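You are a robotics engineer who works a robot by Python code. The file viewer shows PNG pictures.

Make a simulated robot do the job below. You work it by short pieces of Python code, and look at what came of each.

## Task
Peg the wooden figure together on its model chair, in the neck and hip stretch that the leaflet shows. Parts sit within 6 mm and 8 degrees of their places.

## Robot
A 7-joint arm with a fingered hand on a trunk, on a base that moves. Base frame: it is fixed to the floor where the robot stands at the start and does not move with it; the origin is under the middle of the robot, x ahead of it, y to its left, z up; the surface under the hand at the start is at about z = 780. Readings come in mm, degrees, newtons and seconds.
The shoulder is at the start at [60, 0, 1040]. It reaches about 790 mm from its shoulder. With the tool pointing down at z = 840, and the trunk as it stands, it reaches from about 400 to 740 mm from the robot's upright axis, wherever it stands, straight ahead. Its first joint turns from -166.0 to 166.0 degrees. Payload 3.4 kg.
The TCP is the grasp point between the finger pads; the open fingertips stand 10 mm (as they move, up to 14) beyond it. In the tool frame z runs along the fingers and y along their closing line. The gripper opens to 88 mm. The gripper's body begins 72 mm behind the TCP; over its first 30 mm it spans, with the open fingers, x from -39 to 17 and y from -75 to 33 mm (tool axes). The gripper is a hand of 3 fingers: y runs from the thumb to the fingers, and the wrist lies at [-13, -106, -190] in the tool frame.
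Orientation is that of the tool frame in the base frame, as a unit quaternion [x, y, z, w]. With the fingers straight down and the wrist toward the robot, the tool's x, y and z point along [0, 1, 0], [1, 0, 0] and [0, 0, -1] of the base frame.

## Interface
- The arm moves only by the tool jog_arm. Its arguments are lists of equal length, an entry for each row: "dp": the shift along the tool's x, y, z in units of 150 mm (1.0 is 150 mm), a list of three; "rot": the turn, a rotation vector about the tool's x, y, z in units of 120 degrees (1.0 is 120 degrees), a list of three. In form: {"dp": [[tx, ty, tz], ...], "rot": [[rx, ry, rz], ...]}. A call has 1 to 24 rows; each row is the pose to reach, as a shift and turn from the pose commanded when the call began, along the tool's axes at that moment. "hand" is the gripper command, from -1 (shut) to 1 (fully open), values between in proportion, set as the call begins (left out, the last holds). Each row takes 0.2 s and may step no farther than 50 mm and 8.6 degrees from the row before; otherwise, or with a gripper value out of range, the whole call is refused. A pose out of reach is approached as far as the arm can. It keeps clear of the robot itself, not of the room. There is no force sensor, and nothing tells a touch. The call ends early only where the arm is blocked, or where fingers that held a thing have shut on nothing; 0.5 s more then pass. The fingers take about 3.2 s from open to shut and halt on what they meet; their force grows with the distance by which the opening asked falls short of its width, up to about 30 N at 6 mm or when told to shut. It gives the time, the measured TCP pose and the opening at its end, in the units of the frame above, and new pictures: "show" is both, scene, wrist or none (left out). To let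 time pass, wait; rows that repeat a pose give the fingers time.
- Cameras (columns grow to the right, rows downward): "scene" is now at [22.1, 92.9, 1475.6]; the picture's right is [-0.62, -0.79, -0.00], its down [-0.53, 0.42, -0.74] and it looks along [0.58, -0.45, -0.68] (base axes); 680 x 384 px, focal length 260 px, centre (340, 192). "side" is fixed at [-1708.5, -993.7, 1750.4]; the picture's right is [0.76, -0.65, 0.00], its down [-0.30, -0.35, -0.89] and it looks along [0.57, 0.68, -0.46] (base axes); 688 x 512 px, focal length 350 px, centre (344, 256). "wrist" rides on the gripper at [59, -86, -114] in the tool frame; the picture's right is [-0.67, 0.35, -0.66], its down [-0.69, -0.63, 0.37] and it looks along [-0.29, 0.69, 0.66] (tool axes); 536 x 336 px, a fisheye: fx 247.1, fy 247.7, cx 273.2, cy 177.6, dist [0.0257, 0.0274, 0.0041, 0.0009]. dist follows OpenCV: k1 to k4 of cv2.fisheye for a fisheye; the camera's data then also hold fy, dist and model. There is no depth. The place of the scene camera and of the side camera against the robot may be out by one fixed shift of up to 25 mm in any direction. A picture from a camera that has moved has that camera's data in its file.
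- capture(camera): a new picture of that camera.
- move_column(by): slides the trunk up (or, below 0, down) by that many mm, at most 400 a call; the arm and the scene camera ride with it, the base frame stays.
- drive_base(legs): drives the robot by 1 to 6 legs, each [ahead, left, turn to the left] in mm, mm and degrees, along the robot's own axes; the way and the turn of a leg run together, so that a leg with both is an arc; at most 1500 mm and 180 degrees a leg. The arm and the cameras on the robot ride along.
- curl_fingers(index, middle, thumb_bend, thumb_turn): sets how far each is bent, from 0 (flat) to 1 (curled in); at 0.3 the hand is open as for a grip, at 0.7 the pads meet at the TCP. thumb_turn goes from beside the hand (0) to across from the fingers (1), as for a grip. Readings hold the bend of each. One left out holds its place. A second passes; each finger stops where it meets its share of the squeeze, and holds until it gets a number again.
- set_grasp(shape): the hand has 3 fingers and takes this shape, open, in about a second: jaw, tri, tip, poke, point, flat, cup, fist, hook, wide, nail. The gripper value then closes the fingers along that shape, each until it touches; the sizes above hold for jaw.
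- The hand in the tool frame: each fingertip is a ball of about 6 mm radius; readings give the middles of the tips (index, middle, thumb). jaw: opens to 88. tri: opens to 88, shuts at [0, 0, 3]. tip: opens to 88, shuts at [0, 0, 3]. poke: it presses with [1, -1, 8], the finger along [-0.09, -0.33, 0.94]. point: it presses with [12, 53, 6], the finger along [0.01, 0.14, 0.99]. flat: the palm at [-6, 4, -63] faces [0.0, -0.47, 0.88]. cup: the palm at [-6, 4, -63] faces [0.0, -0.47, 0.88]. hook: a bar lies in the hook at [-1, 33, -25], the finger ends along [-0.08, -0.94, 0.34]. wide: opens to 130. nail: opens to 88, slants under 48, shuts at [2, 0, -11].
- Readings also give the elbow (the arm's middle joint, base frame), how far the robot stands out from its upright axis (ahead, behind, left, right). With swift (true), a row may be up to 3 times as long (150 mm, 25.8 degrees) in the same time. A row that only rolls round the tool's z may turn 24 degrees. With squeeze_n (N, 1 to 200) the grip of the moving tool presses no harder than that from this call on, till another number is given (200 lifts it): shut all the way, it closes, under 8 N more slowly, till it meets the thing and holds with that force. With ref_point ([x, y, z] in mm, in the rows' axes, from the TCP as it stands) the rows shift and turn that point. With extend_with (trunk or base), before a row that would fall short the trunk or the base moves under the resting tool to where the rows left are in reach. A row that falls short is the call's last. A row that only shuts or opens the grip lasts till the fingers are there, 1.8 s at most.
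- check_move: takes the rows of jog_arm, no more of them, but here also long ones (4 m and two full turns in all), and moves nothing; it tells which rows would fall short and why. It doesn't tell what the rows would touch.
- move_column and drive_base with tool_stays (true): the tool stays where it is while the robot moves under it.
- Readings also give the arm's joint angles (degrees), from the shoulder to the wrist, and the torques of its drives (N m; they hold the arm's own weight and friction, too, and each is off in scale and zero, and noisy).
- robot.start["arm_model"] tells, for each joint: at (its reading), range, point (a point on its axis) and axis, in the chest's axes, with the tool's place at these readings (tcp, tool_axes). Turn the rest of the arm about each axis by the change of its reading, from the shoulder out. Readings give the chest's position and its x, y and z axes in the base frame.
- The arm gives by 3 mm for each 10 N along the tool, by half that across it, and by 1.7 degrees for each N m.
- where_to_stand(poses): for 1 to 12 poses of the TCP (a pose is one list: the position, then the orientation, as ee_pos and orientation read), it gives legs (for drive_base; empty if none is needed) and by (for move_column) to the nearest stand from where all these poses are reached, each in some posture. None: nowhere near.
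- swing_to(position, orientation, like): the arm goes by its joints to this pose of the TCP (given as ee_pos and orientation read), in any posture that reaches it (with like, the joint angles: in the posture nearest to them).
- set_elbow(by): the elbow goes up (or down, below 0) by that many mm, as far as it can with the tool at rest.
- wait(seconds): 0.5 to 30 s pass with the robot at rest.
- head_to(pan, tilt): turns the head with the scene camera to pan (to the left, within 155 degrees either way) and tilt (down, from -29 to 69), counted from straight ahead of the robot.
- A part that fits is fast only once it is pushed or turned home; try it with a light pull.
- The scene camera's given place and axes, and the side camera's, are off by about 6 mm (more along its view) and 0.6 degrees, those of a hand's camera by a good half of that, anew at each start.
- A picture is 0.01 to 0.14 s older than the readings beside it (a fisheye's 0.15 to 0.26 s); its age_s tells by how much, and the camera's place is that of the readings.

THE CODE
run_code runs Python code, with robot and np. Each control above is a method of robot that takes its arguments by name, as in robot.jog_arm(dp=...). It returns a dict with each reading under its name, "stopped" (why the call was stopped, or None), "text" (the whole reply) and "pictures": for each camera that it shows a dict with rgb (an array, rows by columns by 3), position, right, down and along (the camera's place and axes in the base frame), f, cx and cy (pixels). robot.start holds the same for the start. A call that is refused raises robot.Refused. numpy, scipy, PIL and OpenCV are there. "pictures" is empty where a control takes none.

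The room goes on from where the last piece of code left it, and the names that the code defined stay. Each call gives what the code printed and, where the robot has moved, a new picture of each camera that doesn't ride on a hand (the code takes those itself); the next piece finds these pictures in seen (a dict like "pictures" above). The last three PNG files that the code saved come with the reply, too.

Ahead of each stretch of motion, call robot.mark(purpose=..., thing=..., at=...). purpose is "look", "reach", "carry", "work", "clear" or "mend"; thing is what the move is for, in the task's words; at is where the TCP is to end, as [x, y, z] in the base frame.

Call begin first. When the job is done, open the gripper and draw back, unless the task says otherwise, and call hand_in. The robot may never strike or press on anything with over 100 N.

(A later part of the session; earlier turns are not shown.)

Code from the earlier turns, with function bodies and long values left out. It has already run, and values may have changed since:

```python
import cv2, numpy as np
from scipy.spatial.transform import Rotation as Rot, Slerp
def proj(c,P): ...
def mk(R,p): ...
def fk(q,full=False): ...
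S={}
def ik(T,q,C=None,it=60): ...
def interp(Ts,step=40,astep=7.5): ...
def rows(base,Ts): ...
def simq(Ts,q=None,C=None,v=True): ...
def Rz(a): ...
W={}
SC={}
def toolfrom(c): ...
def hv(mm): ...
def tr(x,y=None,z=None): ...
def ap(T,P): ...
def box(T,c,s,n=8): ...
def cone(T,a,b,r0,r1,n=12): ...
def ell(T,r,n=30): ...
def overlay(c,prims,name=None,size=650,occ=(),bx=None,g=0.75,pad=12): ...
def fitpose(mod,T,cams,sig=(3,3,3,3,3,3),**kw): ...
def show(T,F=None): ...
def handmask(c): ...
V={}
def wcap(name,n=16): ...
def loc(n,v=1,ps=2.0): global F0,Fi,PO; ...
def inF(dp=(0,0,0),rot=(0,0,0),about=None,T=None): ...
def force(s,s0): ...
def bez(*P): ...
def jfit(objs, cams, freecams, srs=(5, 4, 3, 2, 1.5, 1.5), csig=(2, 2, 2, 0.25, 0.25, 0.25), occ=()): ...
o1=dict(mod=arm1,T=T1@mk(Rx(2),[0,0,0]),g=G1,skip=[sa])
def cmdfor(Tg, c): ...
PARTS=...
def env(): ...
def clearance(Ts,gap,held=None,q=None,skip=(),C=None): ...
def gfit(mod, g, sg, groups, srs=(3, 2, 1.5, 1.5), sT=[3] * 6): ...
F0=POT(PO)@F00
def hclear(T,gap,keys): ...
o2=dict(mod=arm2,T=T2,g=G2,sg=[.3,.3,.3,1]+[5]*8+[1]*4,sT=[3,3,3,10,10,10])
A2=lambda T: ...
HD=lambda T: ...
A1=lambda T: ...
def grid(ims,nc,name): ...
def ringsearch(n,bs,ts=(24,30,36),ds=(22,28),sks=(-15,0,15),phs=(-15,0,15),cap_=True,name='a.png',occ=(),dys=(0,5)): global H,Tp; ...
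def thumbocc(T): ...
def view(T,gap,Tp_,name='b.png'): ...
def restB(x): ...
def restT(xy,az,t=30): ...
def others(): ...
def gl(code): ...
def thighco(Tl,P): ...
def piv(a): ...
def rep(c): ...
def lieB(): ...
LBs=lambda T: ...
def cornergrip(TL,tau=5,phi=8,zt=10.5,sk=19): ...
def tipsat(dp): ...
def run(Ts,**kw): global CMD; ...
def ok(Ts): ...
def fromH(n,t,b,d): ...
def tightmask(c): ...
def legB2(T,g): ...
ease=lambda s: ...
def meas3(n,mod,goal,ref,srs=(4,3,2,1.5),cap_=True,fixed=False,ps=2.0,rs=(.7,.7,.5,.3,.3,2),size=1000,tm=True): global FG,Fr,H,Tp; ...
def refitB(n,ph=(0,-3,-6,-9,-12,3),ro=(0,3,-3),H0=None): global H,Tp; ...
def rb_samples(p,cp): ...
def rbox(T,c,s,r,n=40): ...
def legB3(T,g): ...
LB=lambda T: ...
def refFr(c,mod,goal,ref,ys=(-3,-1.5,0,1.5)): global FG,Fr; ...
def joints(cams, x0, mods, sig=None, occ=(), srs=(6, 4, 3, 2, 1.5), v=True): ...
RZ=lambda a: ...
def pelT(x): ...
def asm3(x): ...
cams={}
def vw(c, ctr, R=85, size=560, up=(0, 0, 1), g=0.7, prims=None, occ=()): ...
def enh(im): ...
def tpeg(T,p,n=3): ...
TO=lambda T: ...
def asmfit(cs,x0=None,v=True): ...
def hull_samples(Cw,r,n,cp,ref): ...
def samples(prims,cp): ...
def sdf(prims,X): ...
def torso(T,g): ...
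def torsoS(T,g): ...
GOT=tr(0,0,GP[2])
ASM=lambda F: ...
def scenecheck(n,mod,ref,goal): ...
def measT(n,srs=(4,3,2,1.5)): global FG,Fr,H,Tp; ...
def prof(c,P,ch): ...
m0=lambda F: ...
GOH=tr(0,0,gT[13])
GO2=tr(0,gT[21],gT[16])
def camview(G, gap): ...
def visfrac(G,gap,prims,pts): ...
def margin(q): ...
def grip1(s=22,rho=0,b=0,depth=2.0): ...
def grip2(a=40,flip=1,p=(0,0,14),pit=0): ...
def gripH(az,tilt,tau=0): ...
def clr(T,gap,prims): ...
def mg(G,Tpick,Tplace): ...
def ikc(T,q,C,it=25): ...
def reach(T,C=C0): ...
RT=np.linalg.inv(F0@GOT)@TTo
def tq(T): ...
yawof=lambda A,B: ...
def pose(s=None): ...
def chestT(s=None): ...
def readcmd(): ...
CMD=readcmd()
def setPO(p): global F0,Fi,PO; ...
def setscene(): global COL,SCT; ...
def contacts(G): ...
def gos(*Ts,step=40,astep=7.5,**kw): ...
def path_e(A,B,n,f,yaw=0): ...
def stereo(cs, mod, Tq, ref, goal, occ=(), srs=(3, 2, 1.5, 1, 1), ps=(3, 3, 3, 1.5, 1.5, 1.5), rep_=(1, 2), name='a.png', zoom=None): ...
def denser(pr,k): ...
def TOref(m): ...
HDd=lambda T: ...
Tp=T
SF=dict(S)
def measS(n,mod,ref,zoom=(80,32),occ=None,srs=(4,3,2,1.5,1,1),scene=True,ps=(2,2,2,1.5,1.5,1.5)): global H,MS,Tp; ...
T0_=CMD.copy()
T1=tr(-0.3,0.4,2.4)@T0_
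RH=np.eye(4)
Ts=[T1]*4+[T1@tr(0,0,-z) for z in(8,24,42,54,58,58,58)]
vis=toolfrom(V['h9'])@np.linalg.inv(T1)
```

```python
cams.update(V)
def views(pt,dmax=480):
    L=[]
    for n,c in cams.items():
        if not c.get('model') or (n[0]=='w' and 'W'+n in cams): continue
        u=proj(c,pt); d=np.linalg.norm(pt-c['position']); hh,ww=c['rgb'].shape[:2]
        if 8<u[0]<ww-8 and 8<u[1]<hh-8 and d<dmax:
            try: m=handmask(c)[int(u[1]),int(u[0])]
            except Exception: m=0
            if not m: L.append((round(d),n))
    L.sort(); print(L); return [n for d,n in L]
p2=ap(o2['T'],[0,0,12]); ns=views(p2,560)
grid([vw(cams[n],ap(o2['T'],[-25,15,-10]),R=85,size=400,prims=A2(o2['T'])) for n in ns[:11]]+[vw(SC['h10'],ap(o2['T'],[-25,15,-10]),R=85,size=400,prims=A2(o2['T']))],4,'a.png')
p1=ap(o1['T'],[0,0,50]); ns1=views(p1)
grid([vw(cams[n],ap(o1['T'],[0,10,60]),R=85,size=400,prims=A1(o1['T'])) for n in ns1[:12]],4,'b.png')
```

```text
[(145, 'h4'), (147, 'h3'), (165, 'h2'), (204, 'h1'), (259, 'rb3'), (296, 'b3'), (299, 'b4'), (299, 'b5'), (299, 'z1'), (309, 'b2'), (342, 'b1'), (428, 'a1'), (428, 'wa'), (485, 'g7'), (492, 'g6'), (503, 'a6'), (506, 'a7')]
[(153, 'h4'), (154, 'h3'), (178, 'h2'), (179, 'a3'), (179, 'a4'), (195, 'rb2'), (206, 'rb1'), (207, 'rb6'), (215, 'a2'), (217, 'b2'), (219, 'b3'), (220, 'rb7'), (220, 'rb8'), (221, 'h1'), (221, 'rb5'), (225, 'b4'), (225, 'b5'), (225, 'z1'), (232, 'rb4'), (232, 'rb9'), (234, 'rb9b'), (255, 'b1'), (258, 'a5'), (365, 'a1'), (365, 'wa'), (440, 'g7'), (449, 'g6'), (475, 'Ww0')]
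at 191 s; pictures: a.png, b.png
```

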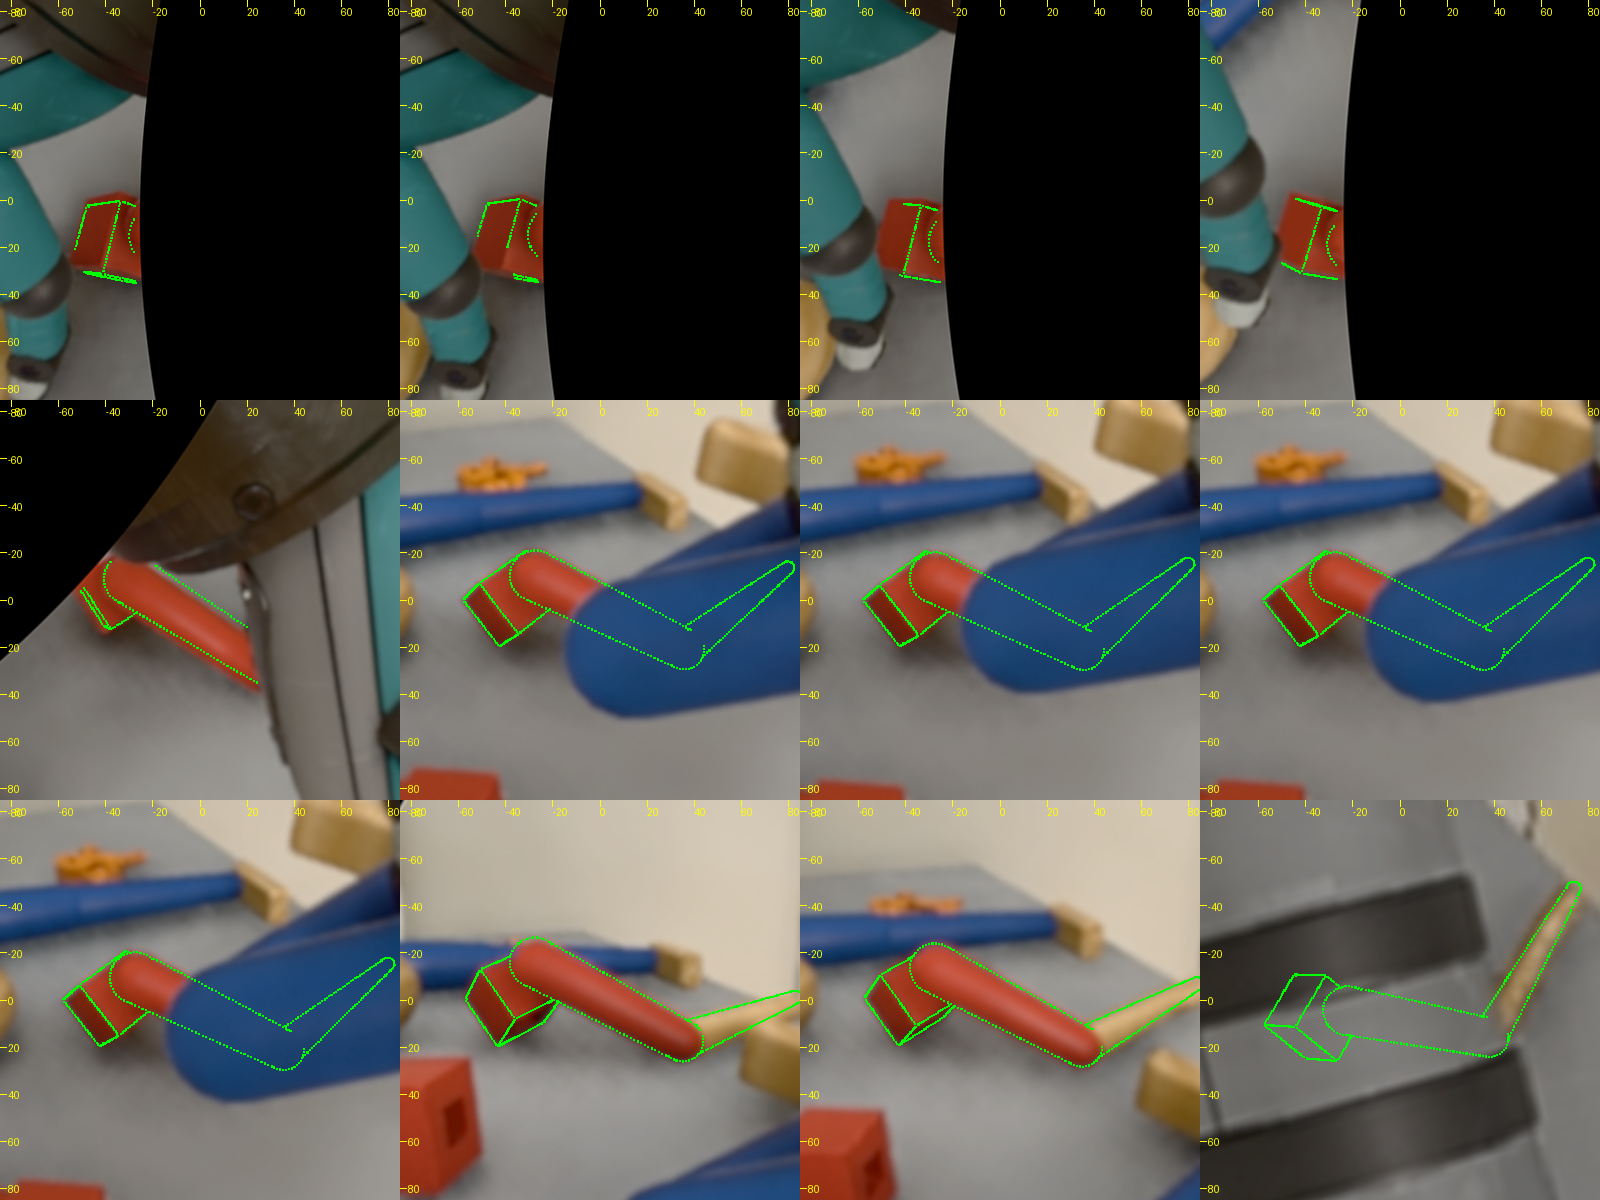

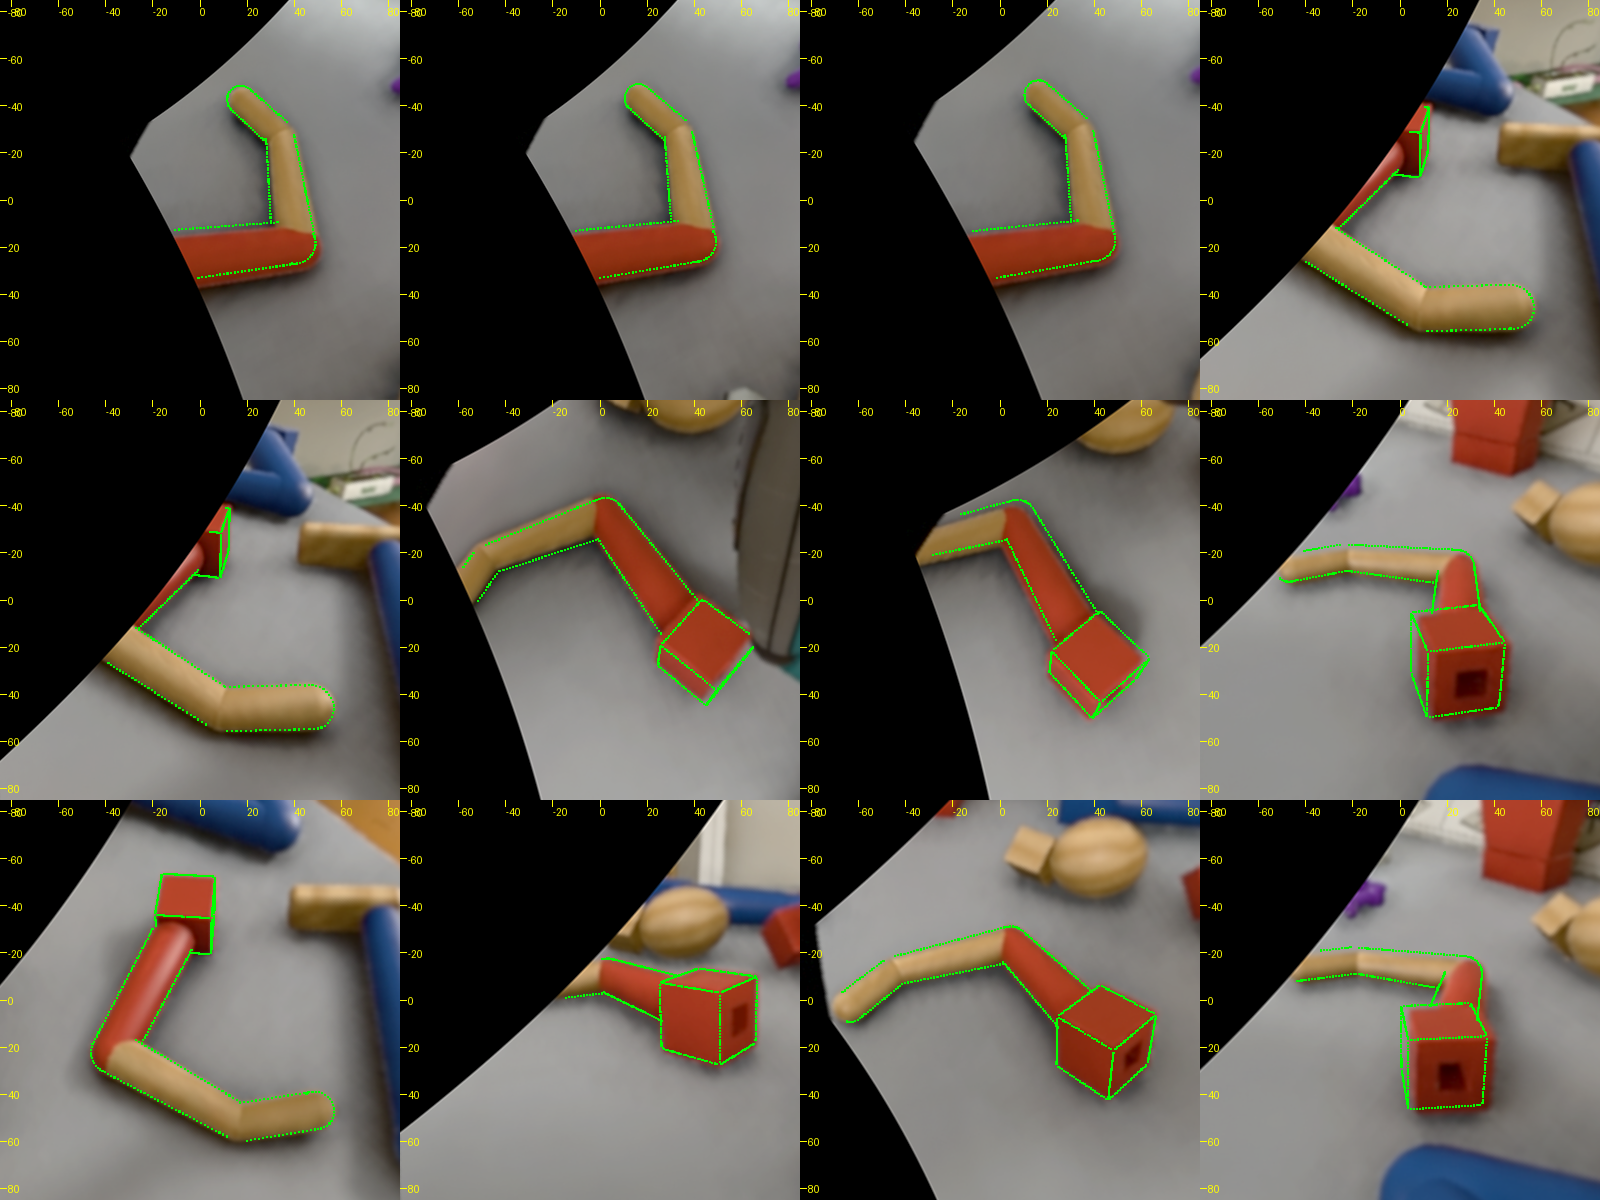

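```python
T2o=fitpose(A2,o2['T'],[V['h1'],V['h2'],V['h3'],cams['a1'],cams['g7']],sig=(3,3,.5,.5,.5,2),srs=(8,5,3,2)); print(show(T2o)); PARTS['arm2']=lambda:A2(T2o)
G2=grip2(40,1); Tg=T2o@G2; Tpre=tr(0,0,5)@Tg@tr(0,0,-42); print(show(CMD),show(Tpre))
a=CMD[:3,3]; b=Tpre[:3,3]; f2=bez(a,a+[-10,-110,0],b+[0,10,150],b)
for yaw in(120,150,180,210):
    P=path_e(CMD,Tpre,30,f2,yaw); st=[np.degrees(Rot.from_matrix(p[:3,:3].T@q[:3,:3]).magnitude()) for p,q in zip([CMD]+P[:-1],P)]; print(yaw,round(sum(st)),round(max(st),1)); simq(P+[Tg])
P=path_e(CMD,Tpre,28,f2,170); clearance(P[1::2]+[Tg],44); t_=robot.check_move(**rows(CMD,P[1::2]+[Tg]))['text']; print(t_)
```

```text
x [-0.93, -0.21, -0.5, -0.12, -0.28, -0.39] 
 sd [0.08, 0.09, 0.12, 0.19, 0.18, 0.16] med 0.3 n 330
([427.2, -474.2, 793.9], [41.6, 13.7, 92.5])
([571.4, -160.5, 1119.6], [-117.4, 36.8, -13.1]) ([435.2, -460.7, 852.9], [-166.3, -1.6, -177.9])
120 213 8.0
q [ -94.  -72. -130.   78.  -38.   71. -125.] worst 0.039
150 215 8.1
q [ -94.  -72. -131.   78.  -37.   70. -126.] worst 0.0481
180 217 8.1
q [ -95.  -71. -132.   78.  -36.   70. -126.] worst 0.0595
210 220 8.2
q [ -96.  -70. -134.   78.  -34.   69. -127.] worst 0.0732
0 [ 569 -175 1119] [-142  -42 -143   62    0  115   98] ERR0.027 hand2-head 30 | arm11-head 122
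1 [ 565 -195 1116] [-145  -41 -147   62   -8  115   83] ERR0.056 hand2-head 42 | arm10-head 118
2 [ 558 -220 1110] [-147  -41 -147   60  -18  115   68] ERR0.037 hand2-head 61 | arm10-head 115
3 [ 547 -249 1100] [-145  -40 -146   62  -27  111   52]  hand2-torso 88 | arm11-head 117
4 [ 533 -281 1086] [-139  -34 -143   74  -32   99   37]  hand19-head 88 | arm11-head 120
5 [ 517 -315 1066] [-130  -27 -140   86  -33   85   21]  hand21-head 80 | arm12-head 125
6 [ 500 -348 1042] [-120  -22 -137   97  -32   69    2]  hand21-head 98 | arm13-head 137
7 [ 482 -379 1015] [-108  -19 -134  105  -28   55  -21]  hand21-head 146 | arm13-head 163
8 [ 467 -405  985] [ -97  -23 -131  109  -23   47  -45]  hand4-spare 160 | arm13-head 202
9 [ 454 -427  955] [ -89  -31 -127  108  -22   46  -68]  hand0-arm2 126 | arm0-legB 234
10 [ 445 -443  925] [ -86  -41 -126  104  -24   50  -86]  hand0-arm2 93 | arm0-legB 234
11 [ 439 -453  896] [ -86  -51 -126   97  -28   57 -101]  hand0-arm2 64 | arm13-arm2 226
12 [ 436 -458  872] [ -88  -59 -127   90  -31   65 -113]  hand0-arm2 42 | arm13-arm2 202
13 [ 435 -461  853] [ -92  -65 -128   84  -34   73 -124]  hand2-arm2 27 | arm13-arm2 183
14 [ 434 -471  807] [ -94  -71 -131   78  -37   70 -126]  hand2-arm2 7 | arm13-arm2 141
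would fall short: row 1, 2, 3, 4, 5, 12, 13, 14, 15 (row 1: joint 6 at its end (1 is at the shoulder); short by 7.0 mm and 6.0 degrees; another posture of the arm reaches the last pose; with extend_with the robot looks for a place from which the rows are in reach)
fingertips at the last pose, as now bent (base frame): [[428.0, -439.0, 795.0], [442.0, -438.0, 796.0], [436.0, -507.0, 813.0]]
at 191 s; pictures: scene, side
```

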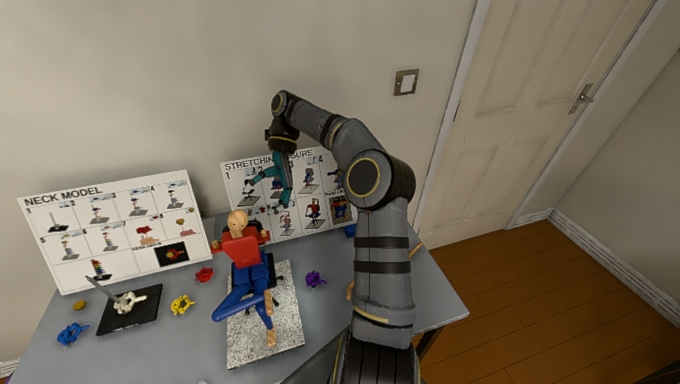

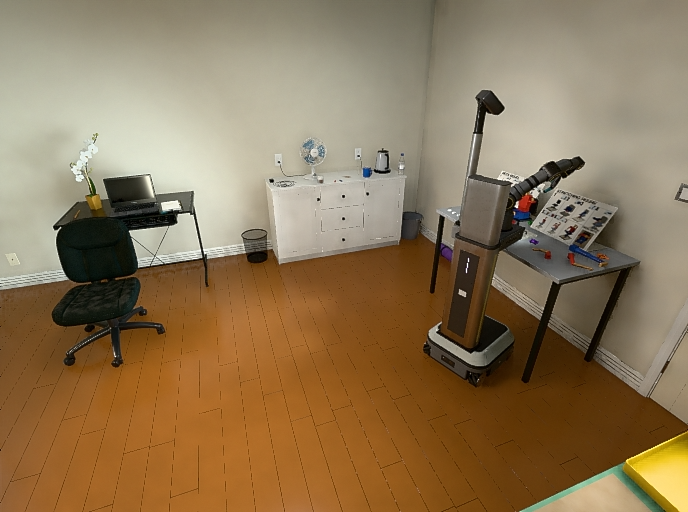

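```python
def resample(f,step=42,astep=8.2,ends=2.5):
    # f(s)->pose; rows as long as allowed, slower near both ends
    ss=np.linspace(0,1,401); Ts=[f(s) for s in ss]; d=np.array([max(np.linalg.norm(p[:3,3]-q[:3,3])/step,np.degrees(Rot.from_matrix(p[:3,:3].T@q[:3,:3]).magnitude())/astep) for p,q in zip(Ts[:-1],Ts[1:])])
    L=np.cumsum(d)-d/2; v=np.clip(np.sqrt(np.minimum(L,d.sum()-L)/ends*1.6+0.02),0,1); t=np.r_[0,np.cumsum(d/v)]; n=int(np.ceil(t[-1]))
    return [f(s) for s in np.interp(np.arange(1,n+1)/n*t[-1],t,ss)]
def path_j(B,qB,lift=(0,0,0),A=None,qA=None,**kw):
    A=CMD if A is None else A; qA=np.array(S['joint angles']) if qA is None else qA; C=chestT(); qA,_=ik(A,qA,C); qB,e=ik(B,qB,C); assert e<1e-3
    P=resample(lambda s:tr(np.array(lift)*4*s*(1-s))@C@fk(qA+(qB-qA)*s),**kw); P[-1]=B; return P
def okk(Ts):
    k=int(np.ceil(len(Ts)/24)); t=robot.check_move(**rows(CMD,Ts[::-1][::k][::-1]))['text']; print(len(Ts),t.split('\n')[0]); return t.startswith('every row')
qB=ikc(Tpre,np.array([-92,-65,-128,84,-34,73,-124.]),chestT()); print(qB)
P=path_j(Tpre,qB,lift=(-15,-20,15)); clearance(P[1::2]+[Tg],44); okk(P+[Tg])
```

```text
[ -90.296  -66.829 -124.766   83.512  -37.702   73.91  -121.756]
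0 [ 568 -173 1114] [-127  -48 -122   67   -4  110  108]  hand2-head 31 | arm11-head 138
1 [ 559 -199 1103] [-122  -51 -119   68   -9  108   90]  hand2-head 51 | arm11-head 154
2 [ 546 -227 1088] [-117  -54 -116   70  -14  106   72]  hand0-torso 72 | arm11-head 173
3 [ 531 -254 1072] [-113  -57 -113   71  -19  105   54]  hand0-torso 92 | arm11-head 191
4 [ 515 -282 1053] [-108  -60 -111   72  -25  103   36]  hand0-torso 116 | arm13-leaf 190
5 [ 499 -309 1032] [-104  -64 -108   73  -30  101   19]  hand0-torso 142 | arm13-leaf 185
6 [ 483 -336 1009] [-101  -67 -106   74  -35  100    1]  hand5-torso 165 | arm13-leaf 182
7 [ 469 -362  984] [ -97  -71 -104   75  -41   99  -16]  hand6-spare 157 | arm13-leaf 182
8 [ 458 -386  959] [ -94  -74 -103   76  -46   97  -34]  hand6-spare 141 | arm13-leaf 182
9 [ 448 -408  934] [ -91  -78 -101   78  -51   96  -51]  hand2-arm2 113 | arm13-leaf 183
10 [ 441 -428  909] [ -88  -81 -100   79  -55   94  -68]  hand2-arm2 80 | arm13-leaf 185
11 [ 437 -444  885] [ -85  -84 -100   81  -59   92  -85]  hand2-arm2 53 | arm13-leaf 188
12 [ 435 -456  863] [ -83  -84 -103   83  -60   88 -103]  hand2-arm2 33 | arm13-leaf 191
13 [ 435 -461  853] [ -82  -84 -104   84  -61   86 -111]  hand2-arm2 27 | arm13-arm2 183
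14 [ 434 -471  807] [ -86  -84 -113   78  -57   79 -117]  hand2-arm2 7 | arm13-arm2 141
29 would fall short: row 13, 14, 15 (row 13: joint 3, 7 at its end (1 is at the shoulder); short by 5.0 mm and 65.0 degrees; another posture of the arm reaches the last pose; with extend_with the robot looks for a place from which the rows are in reach)
at 191 s; pictures: scene, side
```

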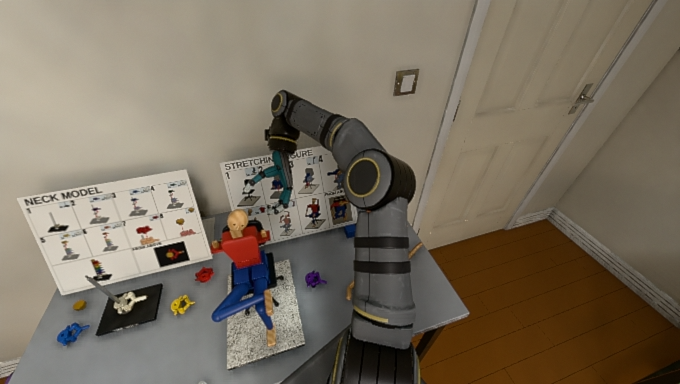

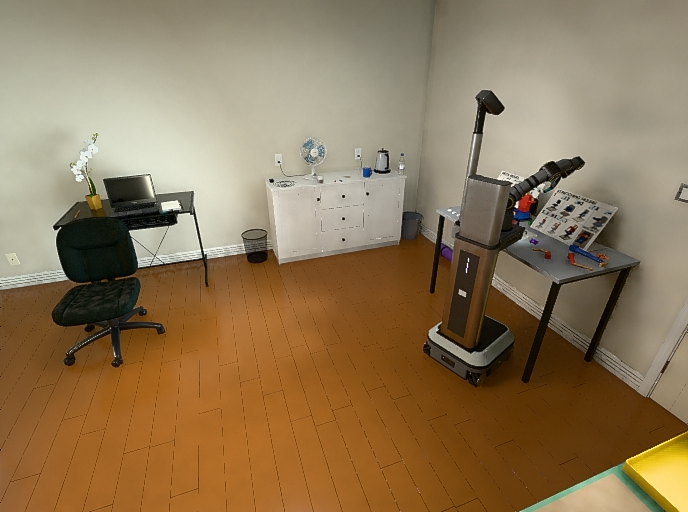

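```python
def rows(base,Ts):
    dp=[];rot=[];pv=np.zeros(3)
    for T in Ts:
        D=np.linalg.inv(base)@T; rv=np.degrees(Rot.from_matrix(D[:3,:3]).as_rotvec()); n=np.linalg.norm(rv)
        if n>90:
            alt=rv*(n-360)/n
            if np.linalg.norm(alt-pv)<np.linalg.norm(rv-pv): rv=alt
        pv=rv; dp.append((D[:3,3]/150).tolist()); rot.append((rv/120).tolist())
    return dict(dp=dp,rot=rot)
assert okk(P+[Tg])
robot.mark(purpose='reach',thing='arm that reaches to the knee',at=Tg[:3,3].round().tolist())
r=run(P[:20],hand=hv(46)); r=run(P[20:]+[P[-1]]*2); setscene()
c=wcap('k1'); tightmask(c)
try: loc('k1',ps=1e-3)
except Exception as e: W.pop('_',None); print('loc failed',e)
T=fitpose(A2,T2o,[c],sig=(3,3,2,1,1,2),srs=(8,5,3,2,1.5)); print(show(T)); overlay(c,A2(T),'a.png',1000)
```

```text
29 every row is in reach
t 195.9 pos [447.5, -407.5, 934.8] gap 46.0 err(world) [-0.7  0.6  1. ] roterr(world) [ 0.08 -0.01 -0.14] q [-93.6, -69.7, -111.3, 77.9, -40.6, 90.4, -55.9] stopped None
t 198.1 pos [434.7, -460.6, 852.7] gap 46.0 err(world) [-0.5  0.1 -0.2] roterr(world) [-0.08 -0.26  0.12] q [-86.5, -72.8, -116.6, 83.5, -46.5, 77.9, -117.3] stopped None
loc k1 {'plate': (28, 0.14), 'L2': (42, 0.15)} plate [ 2.   -0.35  0.06] sd [0.56 0.98 1.02] [0. 0. 0.] vis-read [ 1.1 -2.2 -0.5]
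x [-1.06, -0.05, 2.14, 1.73, -0.49, 1.75] 
 sd [0.16, 0.35, 0.21, 0.41, 0.23, 0.28] med 0.36 n 84
([428.7, -474.8, 795.7], [43.6, 12.1, 93.5])
at 198 s; pictures: scene, side, a.png
```

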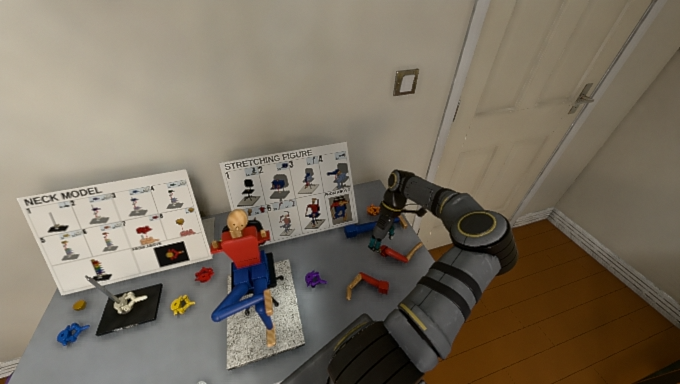

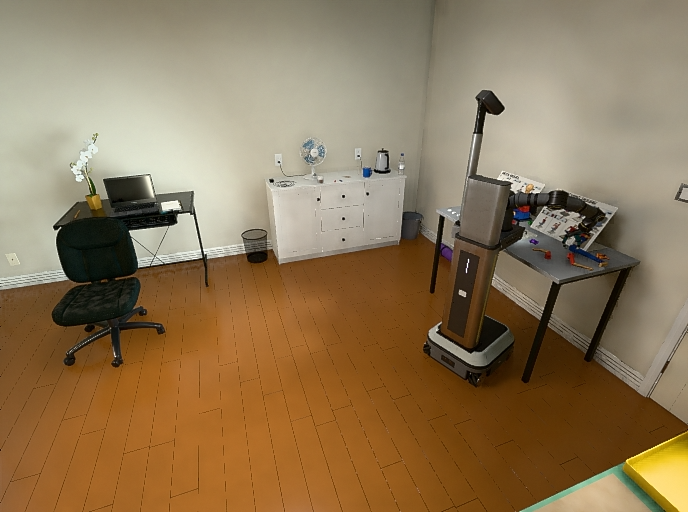

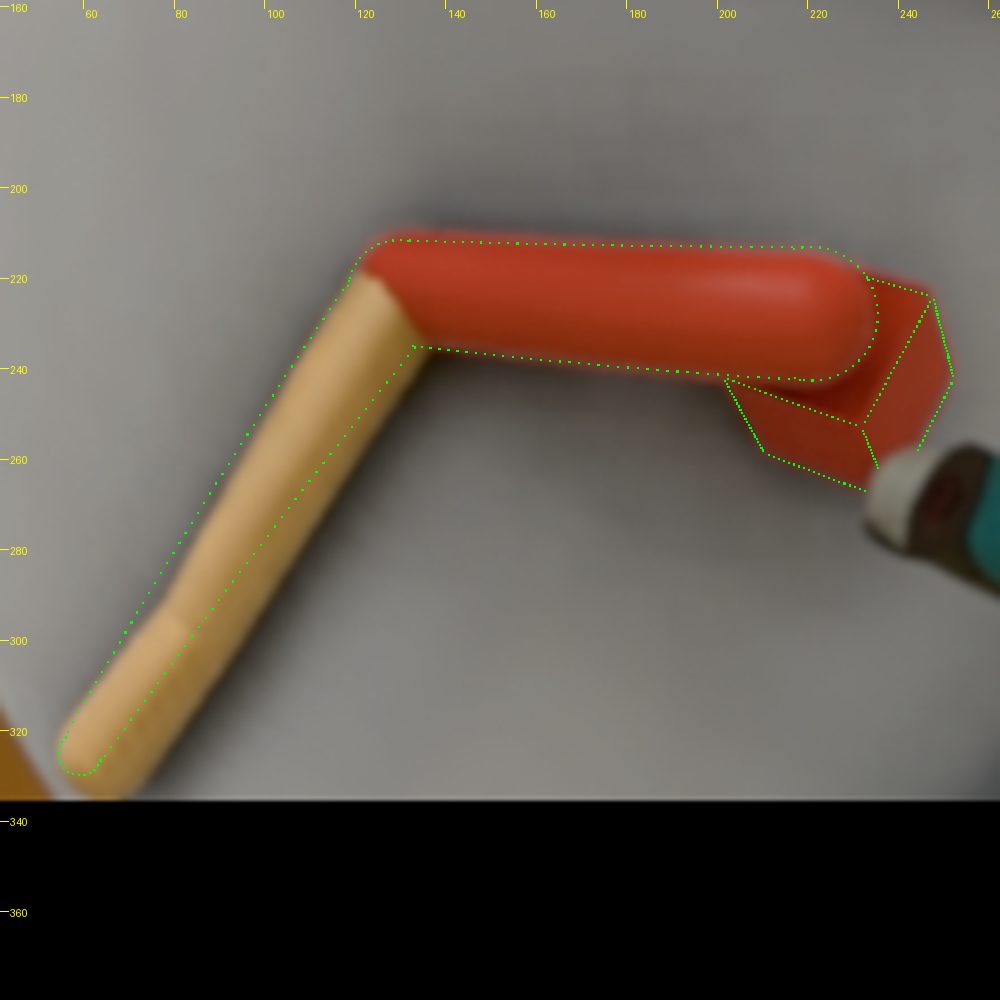

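```python
def arm2b(T,g):
    bx,by,bz=g[:3]; s=g[3:6]; e=g[6:9]; w=g[9:12]; r0,r1,r2,r3=g[12:16]; h=w+0.62*(w-e)
    return [box(T,[0,0,bz/2],[bx,by,bz],14),cone(T,[s[0],by/2,s[2]],s,r0*.8,r0*.8,0),ell(T@tr(s),[r0]*3,20),cone(T,s,e,r0,r1,20),ell(T@tr(e),[r1]*3,18),cone(T,e,w,r2,r3,16),cone(T,w,h,6.5,6.5,0)]
gA2=o2['g'].copy(); gA2[9:12]=gA2[6:9]+0.6*(gA2[9:12]-gA2[6:9]); gA2[15]=6.5; gA2[14]=8.2
gr=[[T2o,[V['h1'],V['h2'],V['h3']]],[T,[V['k1']]]]+[[o2['T'],[cams[n]]] for n in('b1','b2','a1','g7')]
for srs in((6,5,4,3),(3,2,1.5,1.5)):
    gA2,Ts_=gfit(arm2b,gA2,[.3]*3+[1.5]*6+[3]*3+[.5]*4,gr,srs=srs,sT=[2,2,2,1,1,1]); gr=[[T_,g_[1]] for T_,g_ in zip(Ts_,gr)]
A2=lambda T:arm2b(T,gA2)
grid([overlay(g_[1][0],A2(g_[0]),size=520) for g_ in gr],3,'a.png')
```

```text
[27.3, 25.4, 25.6, -4.5, 22.6, 13.6, -30.3, 35.0, -44.4, -80.7, 20.1, -51.9, 10.2, 8.7, 8.2, 6.9]
([427.9, -474.0, 793.1], [41.6, 11.2, 91.4])
([428.4, -474.0, 794.5], [44.3, 12.7, 93.5])
([427.0, -473.4, 794.7], [39.6, 14.9, 92.9])
([427.1, -473.3, 794.5], [40.3, 15.0, 92.6])
([426.3, -476.8, 792.1], [40.7, 13.3, 94.3])
([425.8, -475.8, 791.8], [41.3, 12.2, 94.4])
[27.4, 25.2, 25.6, -4.7, 22.8, 13.3, -30.9, 34.8, -44.2, -80.7, 20.0, -51.3, 10.2, 8.7, 8.2, 6.9]
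([427.9, -473.9, 793.1], [41.7, 10.6, 91.8])
([428.4, -473.9, 794.5], [45.2, 12.8, 93.3])
([427.4, -473.7, 794.4], [39.3, 15.1, 92.8])
([427.1, -473.2, 794.5], [40.1, 14.7, 92.4])
([425.9, -479.0, 790.6], [40.6, 13.7, 93.9])
([425.3, -477.7, 790.1], [41.5, 12.3, 93.8])
at 198 s; pictures: a.png
```

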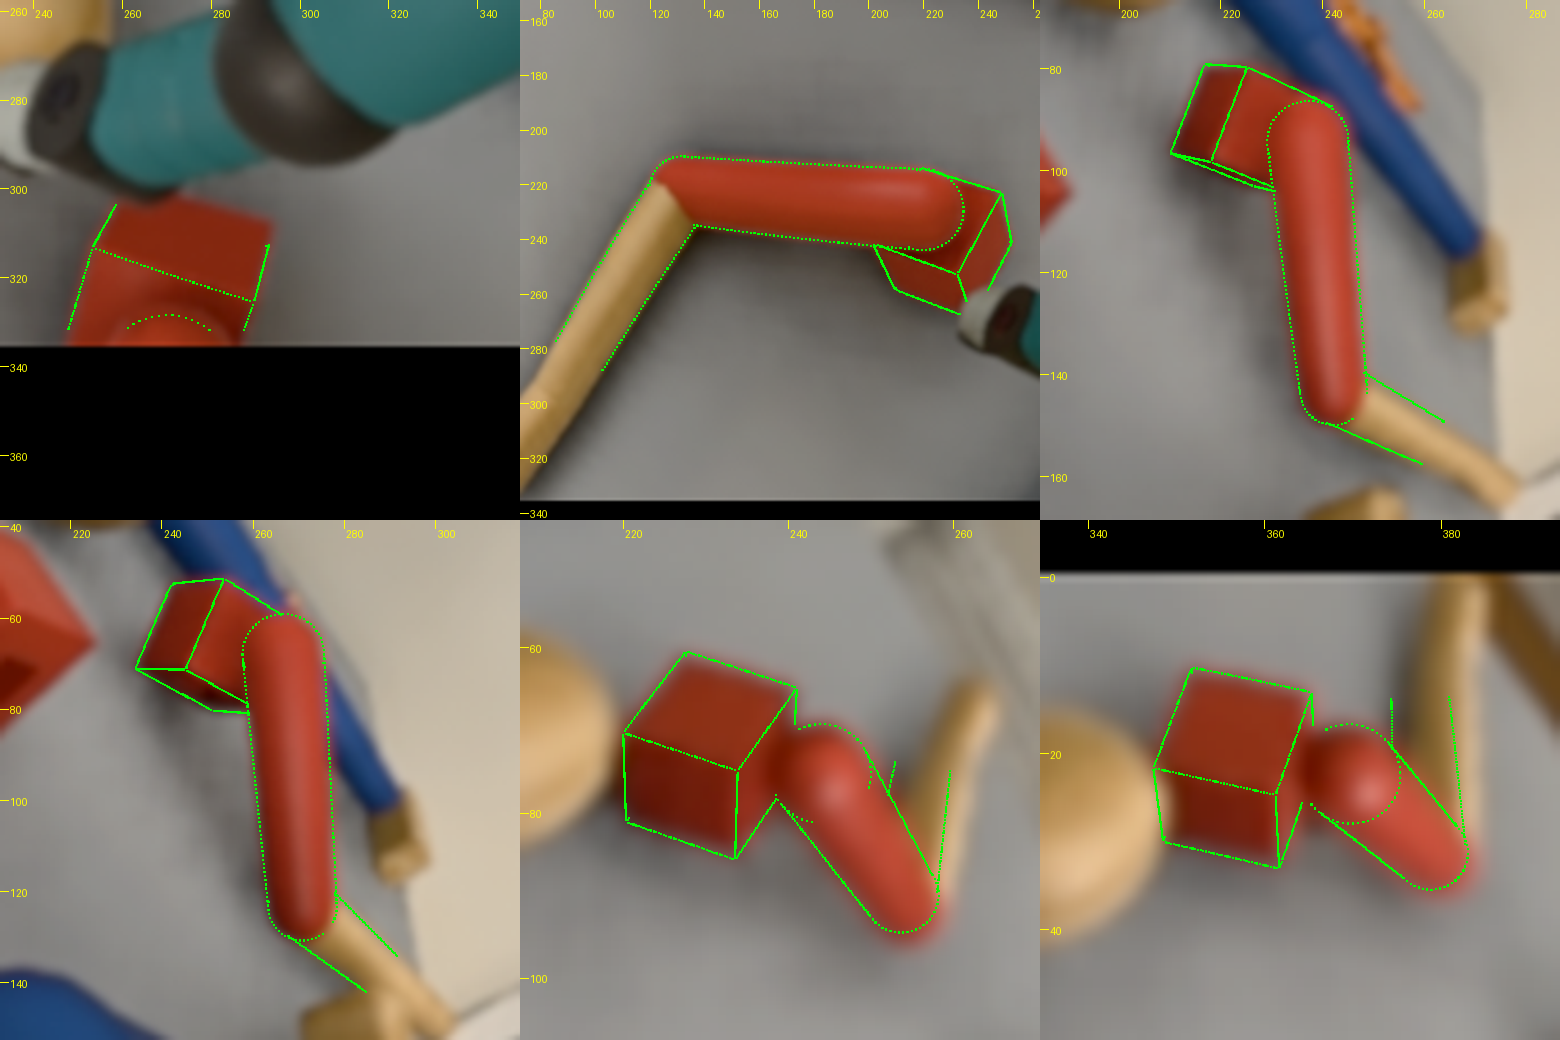

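```python
import copy
def cp_(c): d=dict(c); return d
vs2=[cp_(V['k1'])]+[cp_(cams[n]) for n in('h1','h2','h3','b1','b2','a1','g7')]
gA2[:3]=[26.3,25,25.5]; ob=dict(mod=arm2b,T=T2o,g=gA2,sT=[2]*6,sg=[.1]*3+[1.5]*6+[3]*3+[.5]*4)
jfit([ob],vs2+vs2[:1],vs2,srs=(6,5,4,3,2,1.5,1.5),csig=(.4,.4,.4,.05,.05,.05)); gA2=ob['g']; T2o=ob['T']
grid([overlay(c,A2(T2o),size=400) for c in vs2],4,'b.png')
c=vs2[0]; G2=grip2(42,1,p=(0,0,14)); Tg=T2o@G2; Tc=cmdfor(Tg,c); print(hclear(Tg,46,['table','arm2','arm1','spare']))
Ts=interp([CMD,Tc@tr(0,0,-22),Tc],12); assert okk(Ts); r=run(Ts+[Tc]*3)
c=wcap('k2'); tightmask(c); loc('k2',ps=1e-3); T=fitpose(A2,T2o,[c],sig=(2,2,2,.4,.4,.4),srs=(6,4,3,2,1.5)); print(show(T),show(toolfrom(c),T@G2)); overlay(c,A2(T),'a.png',1000)
```

```text
arm2b ([427.4, -473.8, 794.9], [41.3, 12.8, 92.3]) [26.8, 24.9, 25.5, -4.7, 21.9, 14.3, -30.7, 35.1, -43.5, -80.9, 20.2, -50.8, 10.2, 8.7, 8.4, 7.0]
cam k1 [-0.49 -0.71  0.55  0.04 -0.02 -0.04] vis-read [ 0.3 -1.7 -1. ]
cam h1 [-0.5   0.28  0.54  0.01 -0.03  0.01] vis-read [-4.2  4.3 -1.2]
cam h2 [-0.51  0.47  0.46 -0.01 -0.02  0.01] vis-read [-1.1  0.9  0.4]
cam h3 [ 0.1   0.06  0.31  0.01  0.01 -0.01] vis-read [-1.1  0.7  4.2]
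cam b1 [ 0.65 -0.27  0.11  0.01  0.05  0.03] vis-read [-1.7  0.4  1.5]
cam b2 [ 0.68  0.07  0.2  -0.02  0.04  0.03] vis-read [-1.  -0.3 -0.1]
cam a1 [ 0.19 -0.43 -0.5   0.05  0.02  0.02] vis-read [1.5 1.5 0.7]
cam g7 [ 0.15 -0.23 -0.57  0.06  0.05  0.02] vis-read [1.3 0.7 1.7]
table:11(0) arm2:7(2) arm1:53(5) spare:81(2)
4 every row is in reach
t 199.6 pos [434.6, -468.9, 809.0] gap 46.0 err(world) [-0.   0.  -0.2] roterr(world) [-0.17 -0.08  0.01] q [-88.7, -76.5, -122.2, 79.5, -45.3, 73.1, -123.0] stopped None
loc k2 {'plate': (15, 0.22), 'L2': (83, 0.21)} plate [ 2.   -0.35  0.06] sd [0.54 1.05 0.98] [0. 0. 0.] vis-read [ 0.4 -0.6  0.6]
x [-0.31, 1.06, 0.79, 0.15, -0.14, 0.2] 
 sd [0.09, 0.14, 0.07, 0.16, 0.14, 0.19] med 0.15 n 153
([427.1, -473.8, 796.2], [41.5, 12.6, 92.4]) ([-0.8, 1.0, -0.5], [0.3, -0.2, 0.1])
at 200 s; pictures: scene, side, b.png, a.png
```

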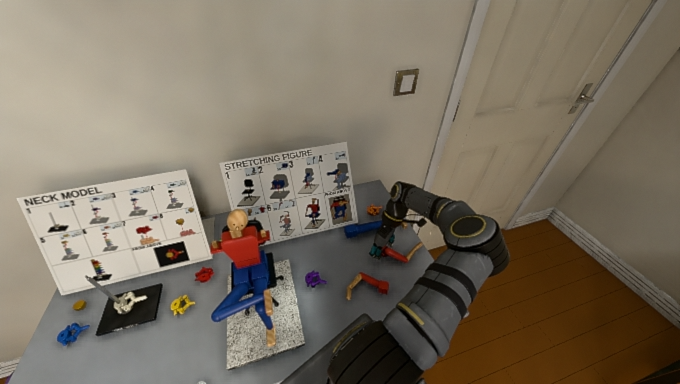

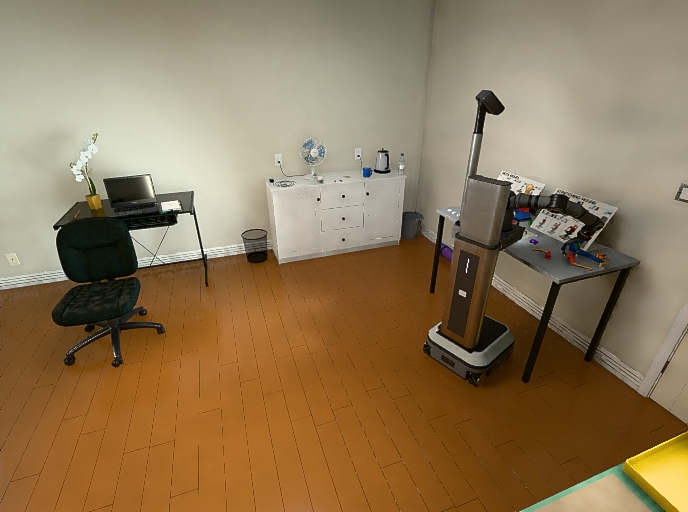

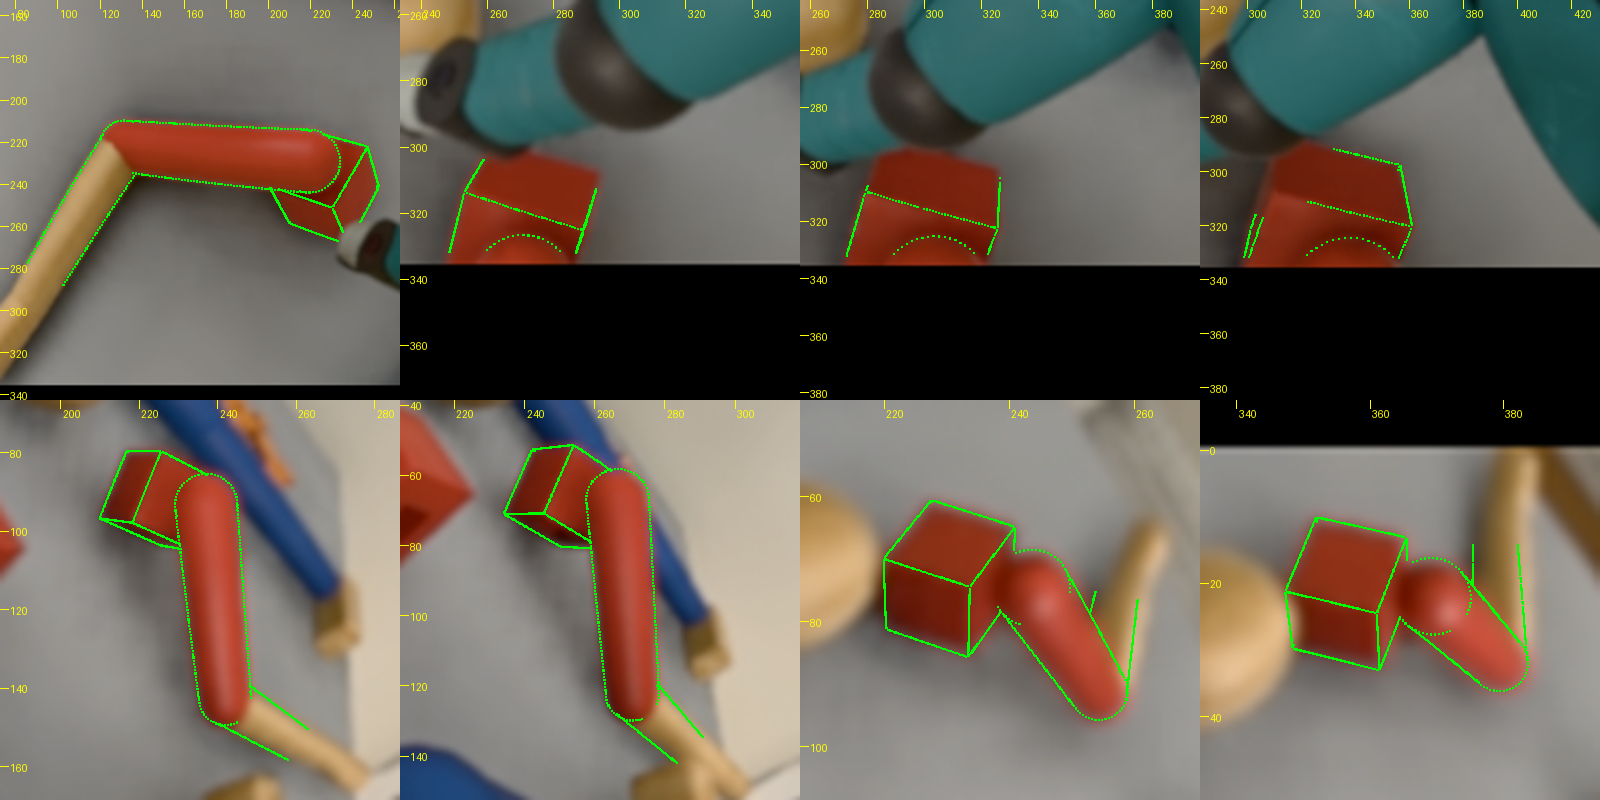

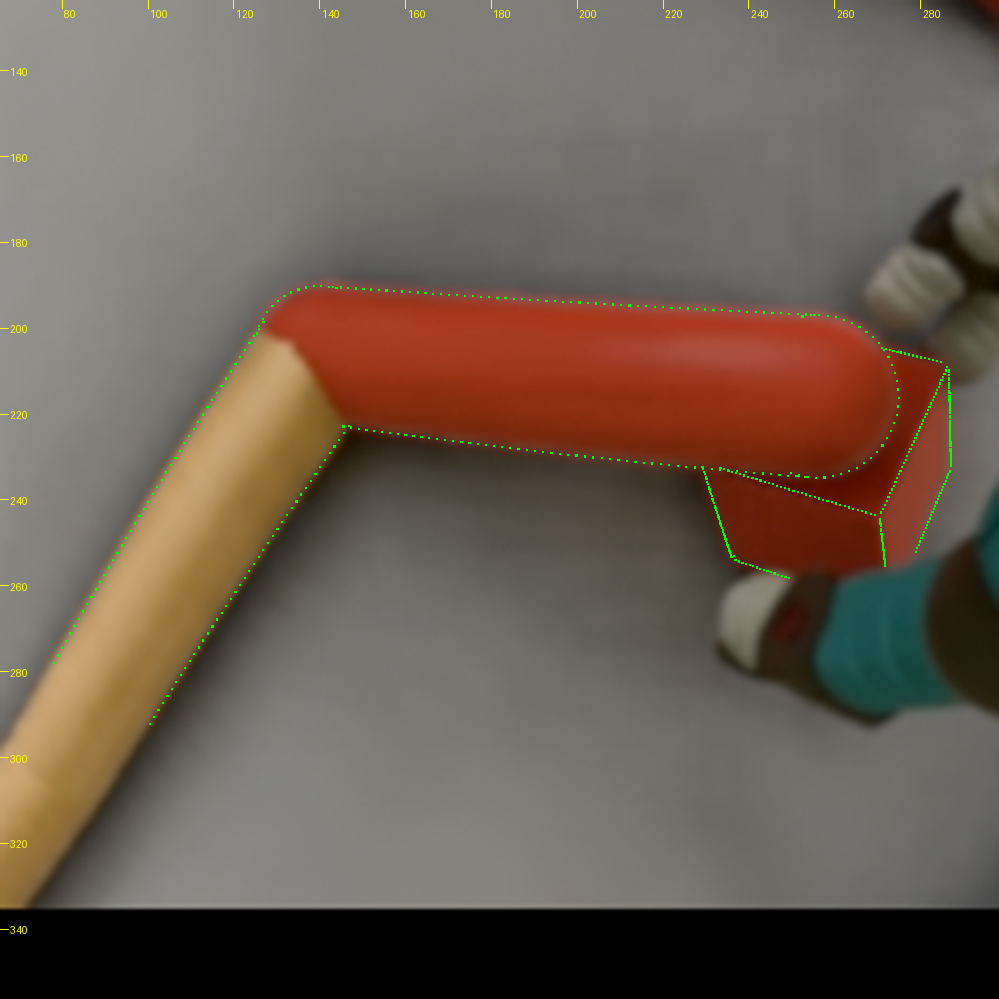

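```python
T1=CMD@tr(0.7,-0.3,0.5); r=run([T1,T1],hand=-1,squeeze_n=15); print(S['fingertips'])
c=wcap('k3'); tightmask(c); Tp=fitpose(A2,toolfrom(c)@np.linalg.inv(G2),[c],srs=(10,6,4,3,2,1.5)); H=np.linalg.inv(toolfrom(c))@Tp; print(show(toolfrom(c),Tp@G2),np.round(ap(np.linalg.inv(H),np.array(S['fingertips'])),1)); overlay(c,A2(Tp),'a.png',900)
PARTS.pop('arm2'); TTo=F0@GOT@RT; FG=TTo@GO2; B_=FG@tr(0,3,30)@np.linalg.inv(H); a=CMD[:3,3]; b=B_[:3,3]
f2=bez(a,a+[0,0,200],ap(F0,[-150,-170,230]),ap(F0,[-150,110,200]),b+[0,0,0]); A_=CMD.copy(); yw=yawof(A_,B_); rv=Rot.from_matrix(A_[:3,:3].T@Rz(-yw)@B_[:3,:3]).as_rotvec(); e3=lambda s:s*s*(3-2*s)
P=resample(lambda s:mk(Rz(yw*e3(s))@A_[:3,:3]@Rot.from_rotvec(rv*e3(s)).as_matrix(),f2(s)))
clearance(P[::2]+[P[-1],FG@np.linalg.inv(H)],24,lambda T:A2(T@H)); okk(P+[FG@np.linalg.inv(H)])
```

```text
t 201.4 pos [433.1, -469.2, 809.3] gap 22.5 err(world) [-0.9  0.2  0.5] roterr(world) [-0.17 -0.08  0.01] q [-88.6, -76.5, -122.2, 79.6, -45.3, 73.1, -123.1] stopped None
[[5.3, 16.6, 2.6], [-9.3, 16.9, 2.7], [0.5, -17.9, 2.4]]
x [-1.02, -0.14, 0.01, -0.05, -0.16, -1.9] 
 sd [0.11, 0.17, 0.08, 0.21, 0.22, 0.3] med 0.14 n 123
([0.1, 0.9, -0.1], [-1.2, 0.0, -1.5]) [[ 17.4   6.4   9.4]
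 [ 18.1  -4.5  19. ]
 [-16.9   1.8  12.8]]
0 [ 434 -469  822] [ -88  -75 -121   81  -45   74 -122]  hand0-table 27 | arm13-spare 178 | part101-table 13
1 [ 431 -454  884] [ -82  -67 -115   89  -39   76 -118]  hand0-table 89 | arm13-leaf 225 | part101-table 75
2 [ 426 -408  954] [ -70  -56 -105  104  -30   71 -108]  hand0-arm1 142 | arm0-legB 234 | part80-arm1 117
3 [ 422 -345 1008] [-51 -45 -87 121 -20  60 -96]  hand6-torso 170 | arm0-legB 234 | part91-arm1 157
4 [ 424 -272 1048] [-27 -42 -56 138 -12  47 -77]  hand5-torso 112 | arm13-head 213 | part55-torso 146
5 [ 433 -200 1074] [ -9 -42 -21 147  -8  38 -49] ERR0.015 hand6-torso 65 | arm13-torso 175 | part27-torso 84
6 [ 450 -131 1089] [  6 -40  18 146 -11  36 -10]  hand6-head 43 | arm13-head 172 | part80-legB 77
7 [ 477  -68 1095] [ 29 -31  55 131 -20  47  24]  hand6-head 32 | arm13-head 182 | part54-head 53
8 [ 529  -20 1089] [ 76 -30 104 106 -25  63  42]  hand1-head 42 | arm13-torso 171 | part25-torso 46
9 [ 589  -29 1074] [ 99 -42 116  90 -17  66  37]  hand0-torso 20 | arm13-torso 127 | part4-torso 14
10 [ 599  -36 1072] [101 -43 116  89 -16  65  36]  hand0-torso 18 | arm13-torso 124 | part3-torso 10
11 [ 598  -39 1042] [102 -46 118  92 -15  61  39]  hand2-torso 4 | arm13-torso 95 | part60-torso 0
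21 would fall short: row 11, 12, 13, 14 (row 11: joint 4 at its end (1 is at the shoulder); short by 15.0 mm and 3.0 degrees; another posture of the arm reaches the last pose; with extend_with the robot looks for a place from which the rows are in reach)
at 201 s; pictures: scene, side, a.png
```

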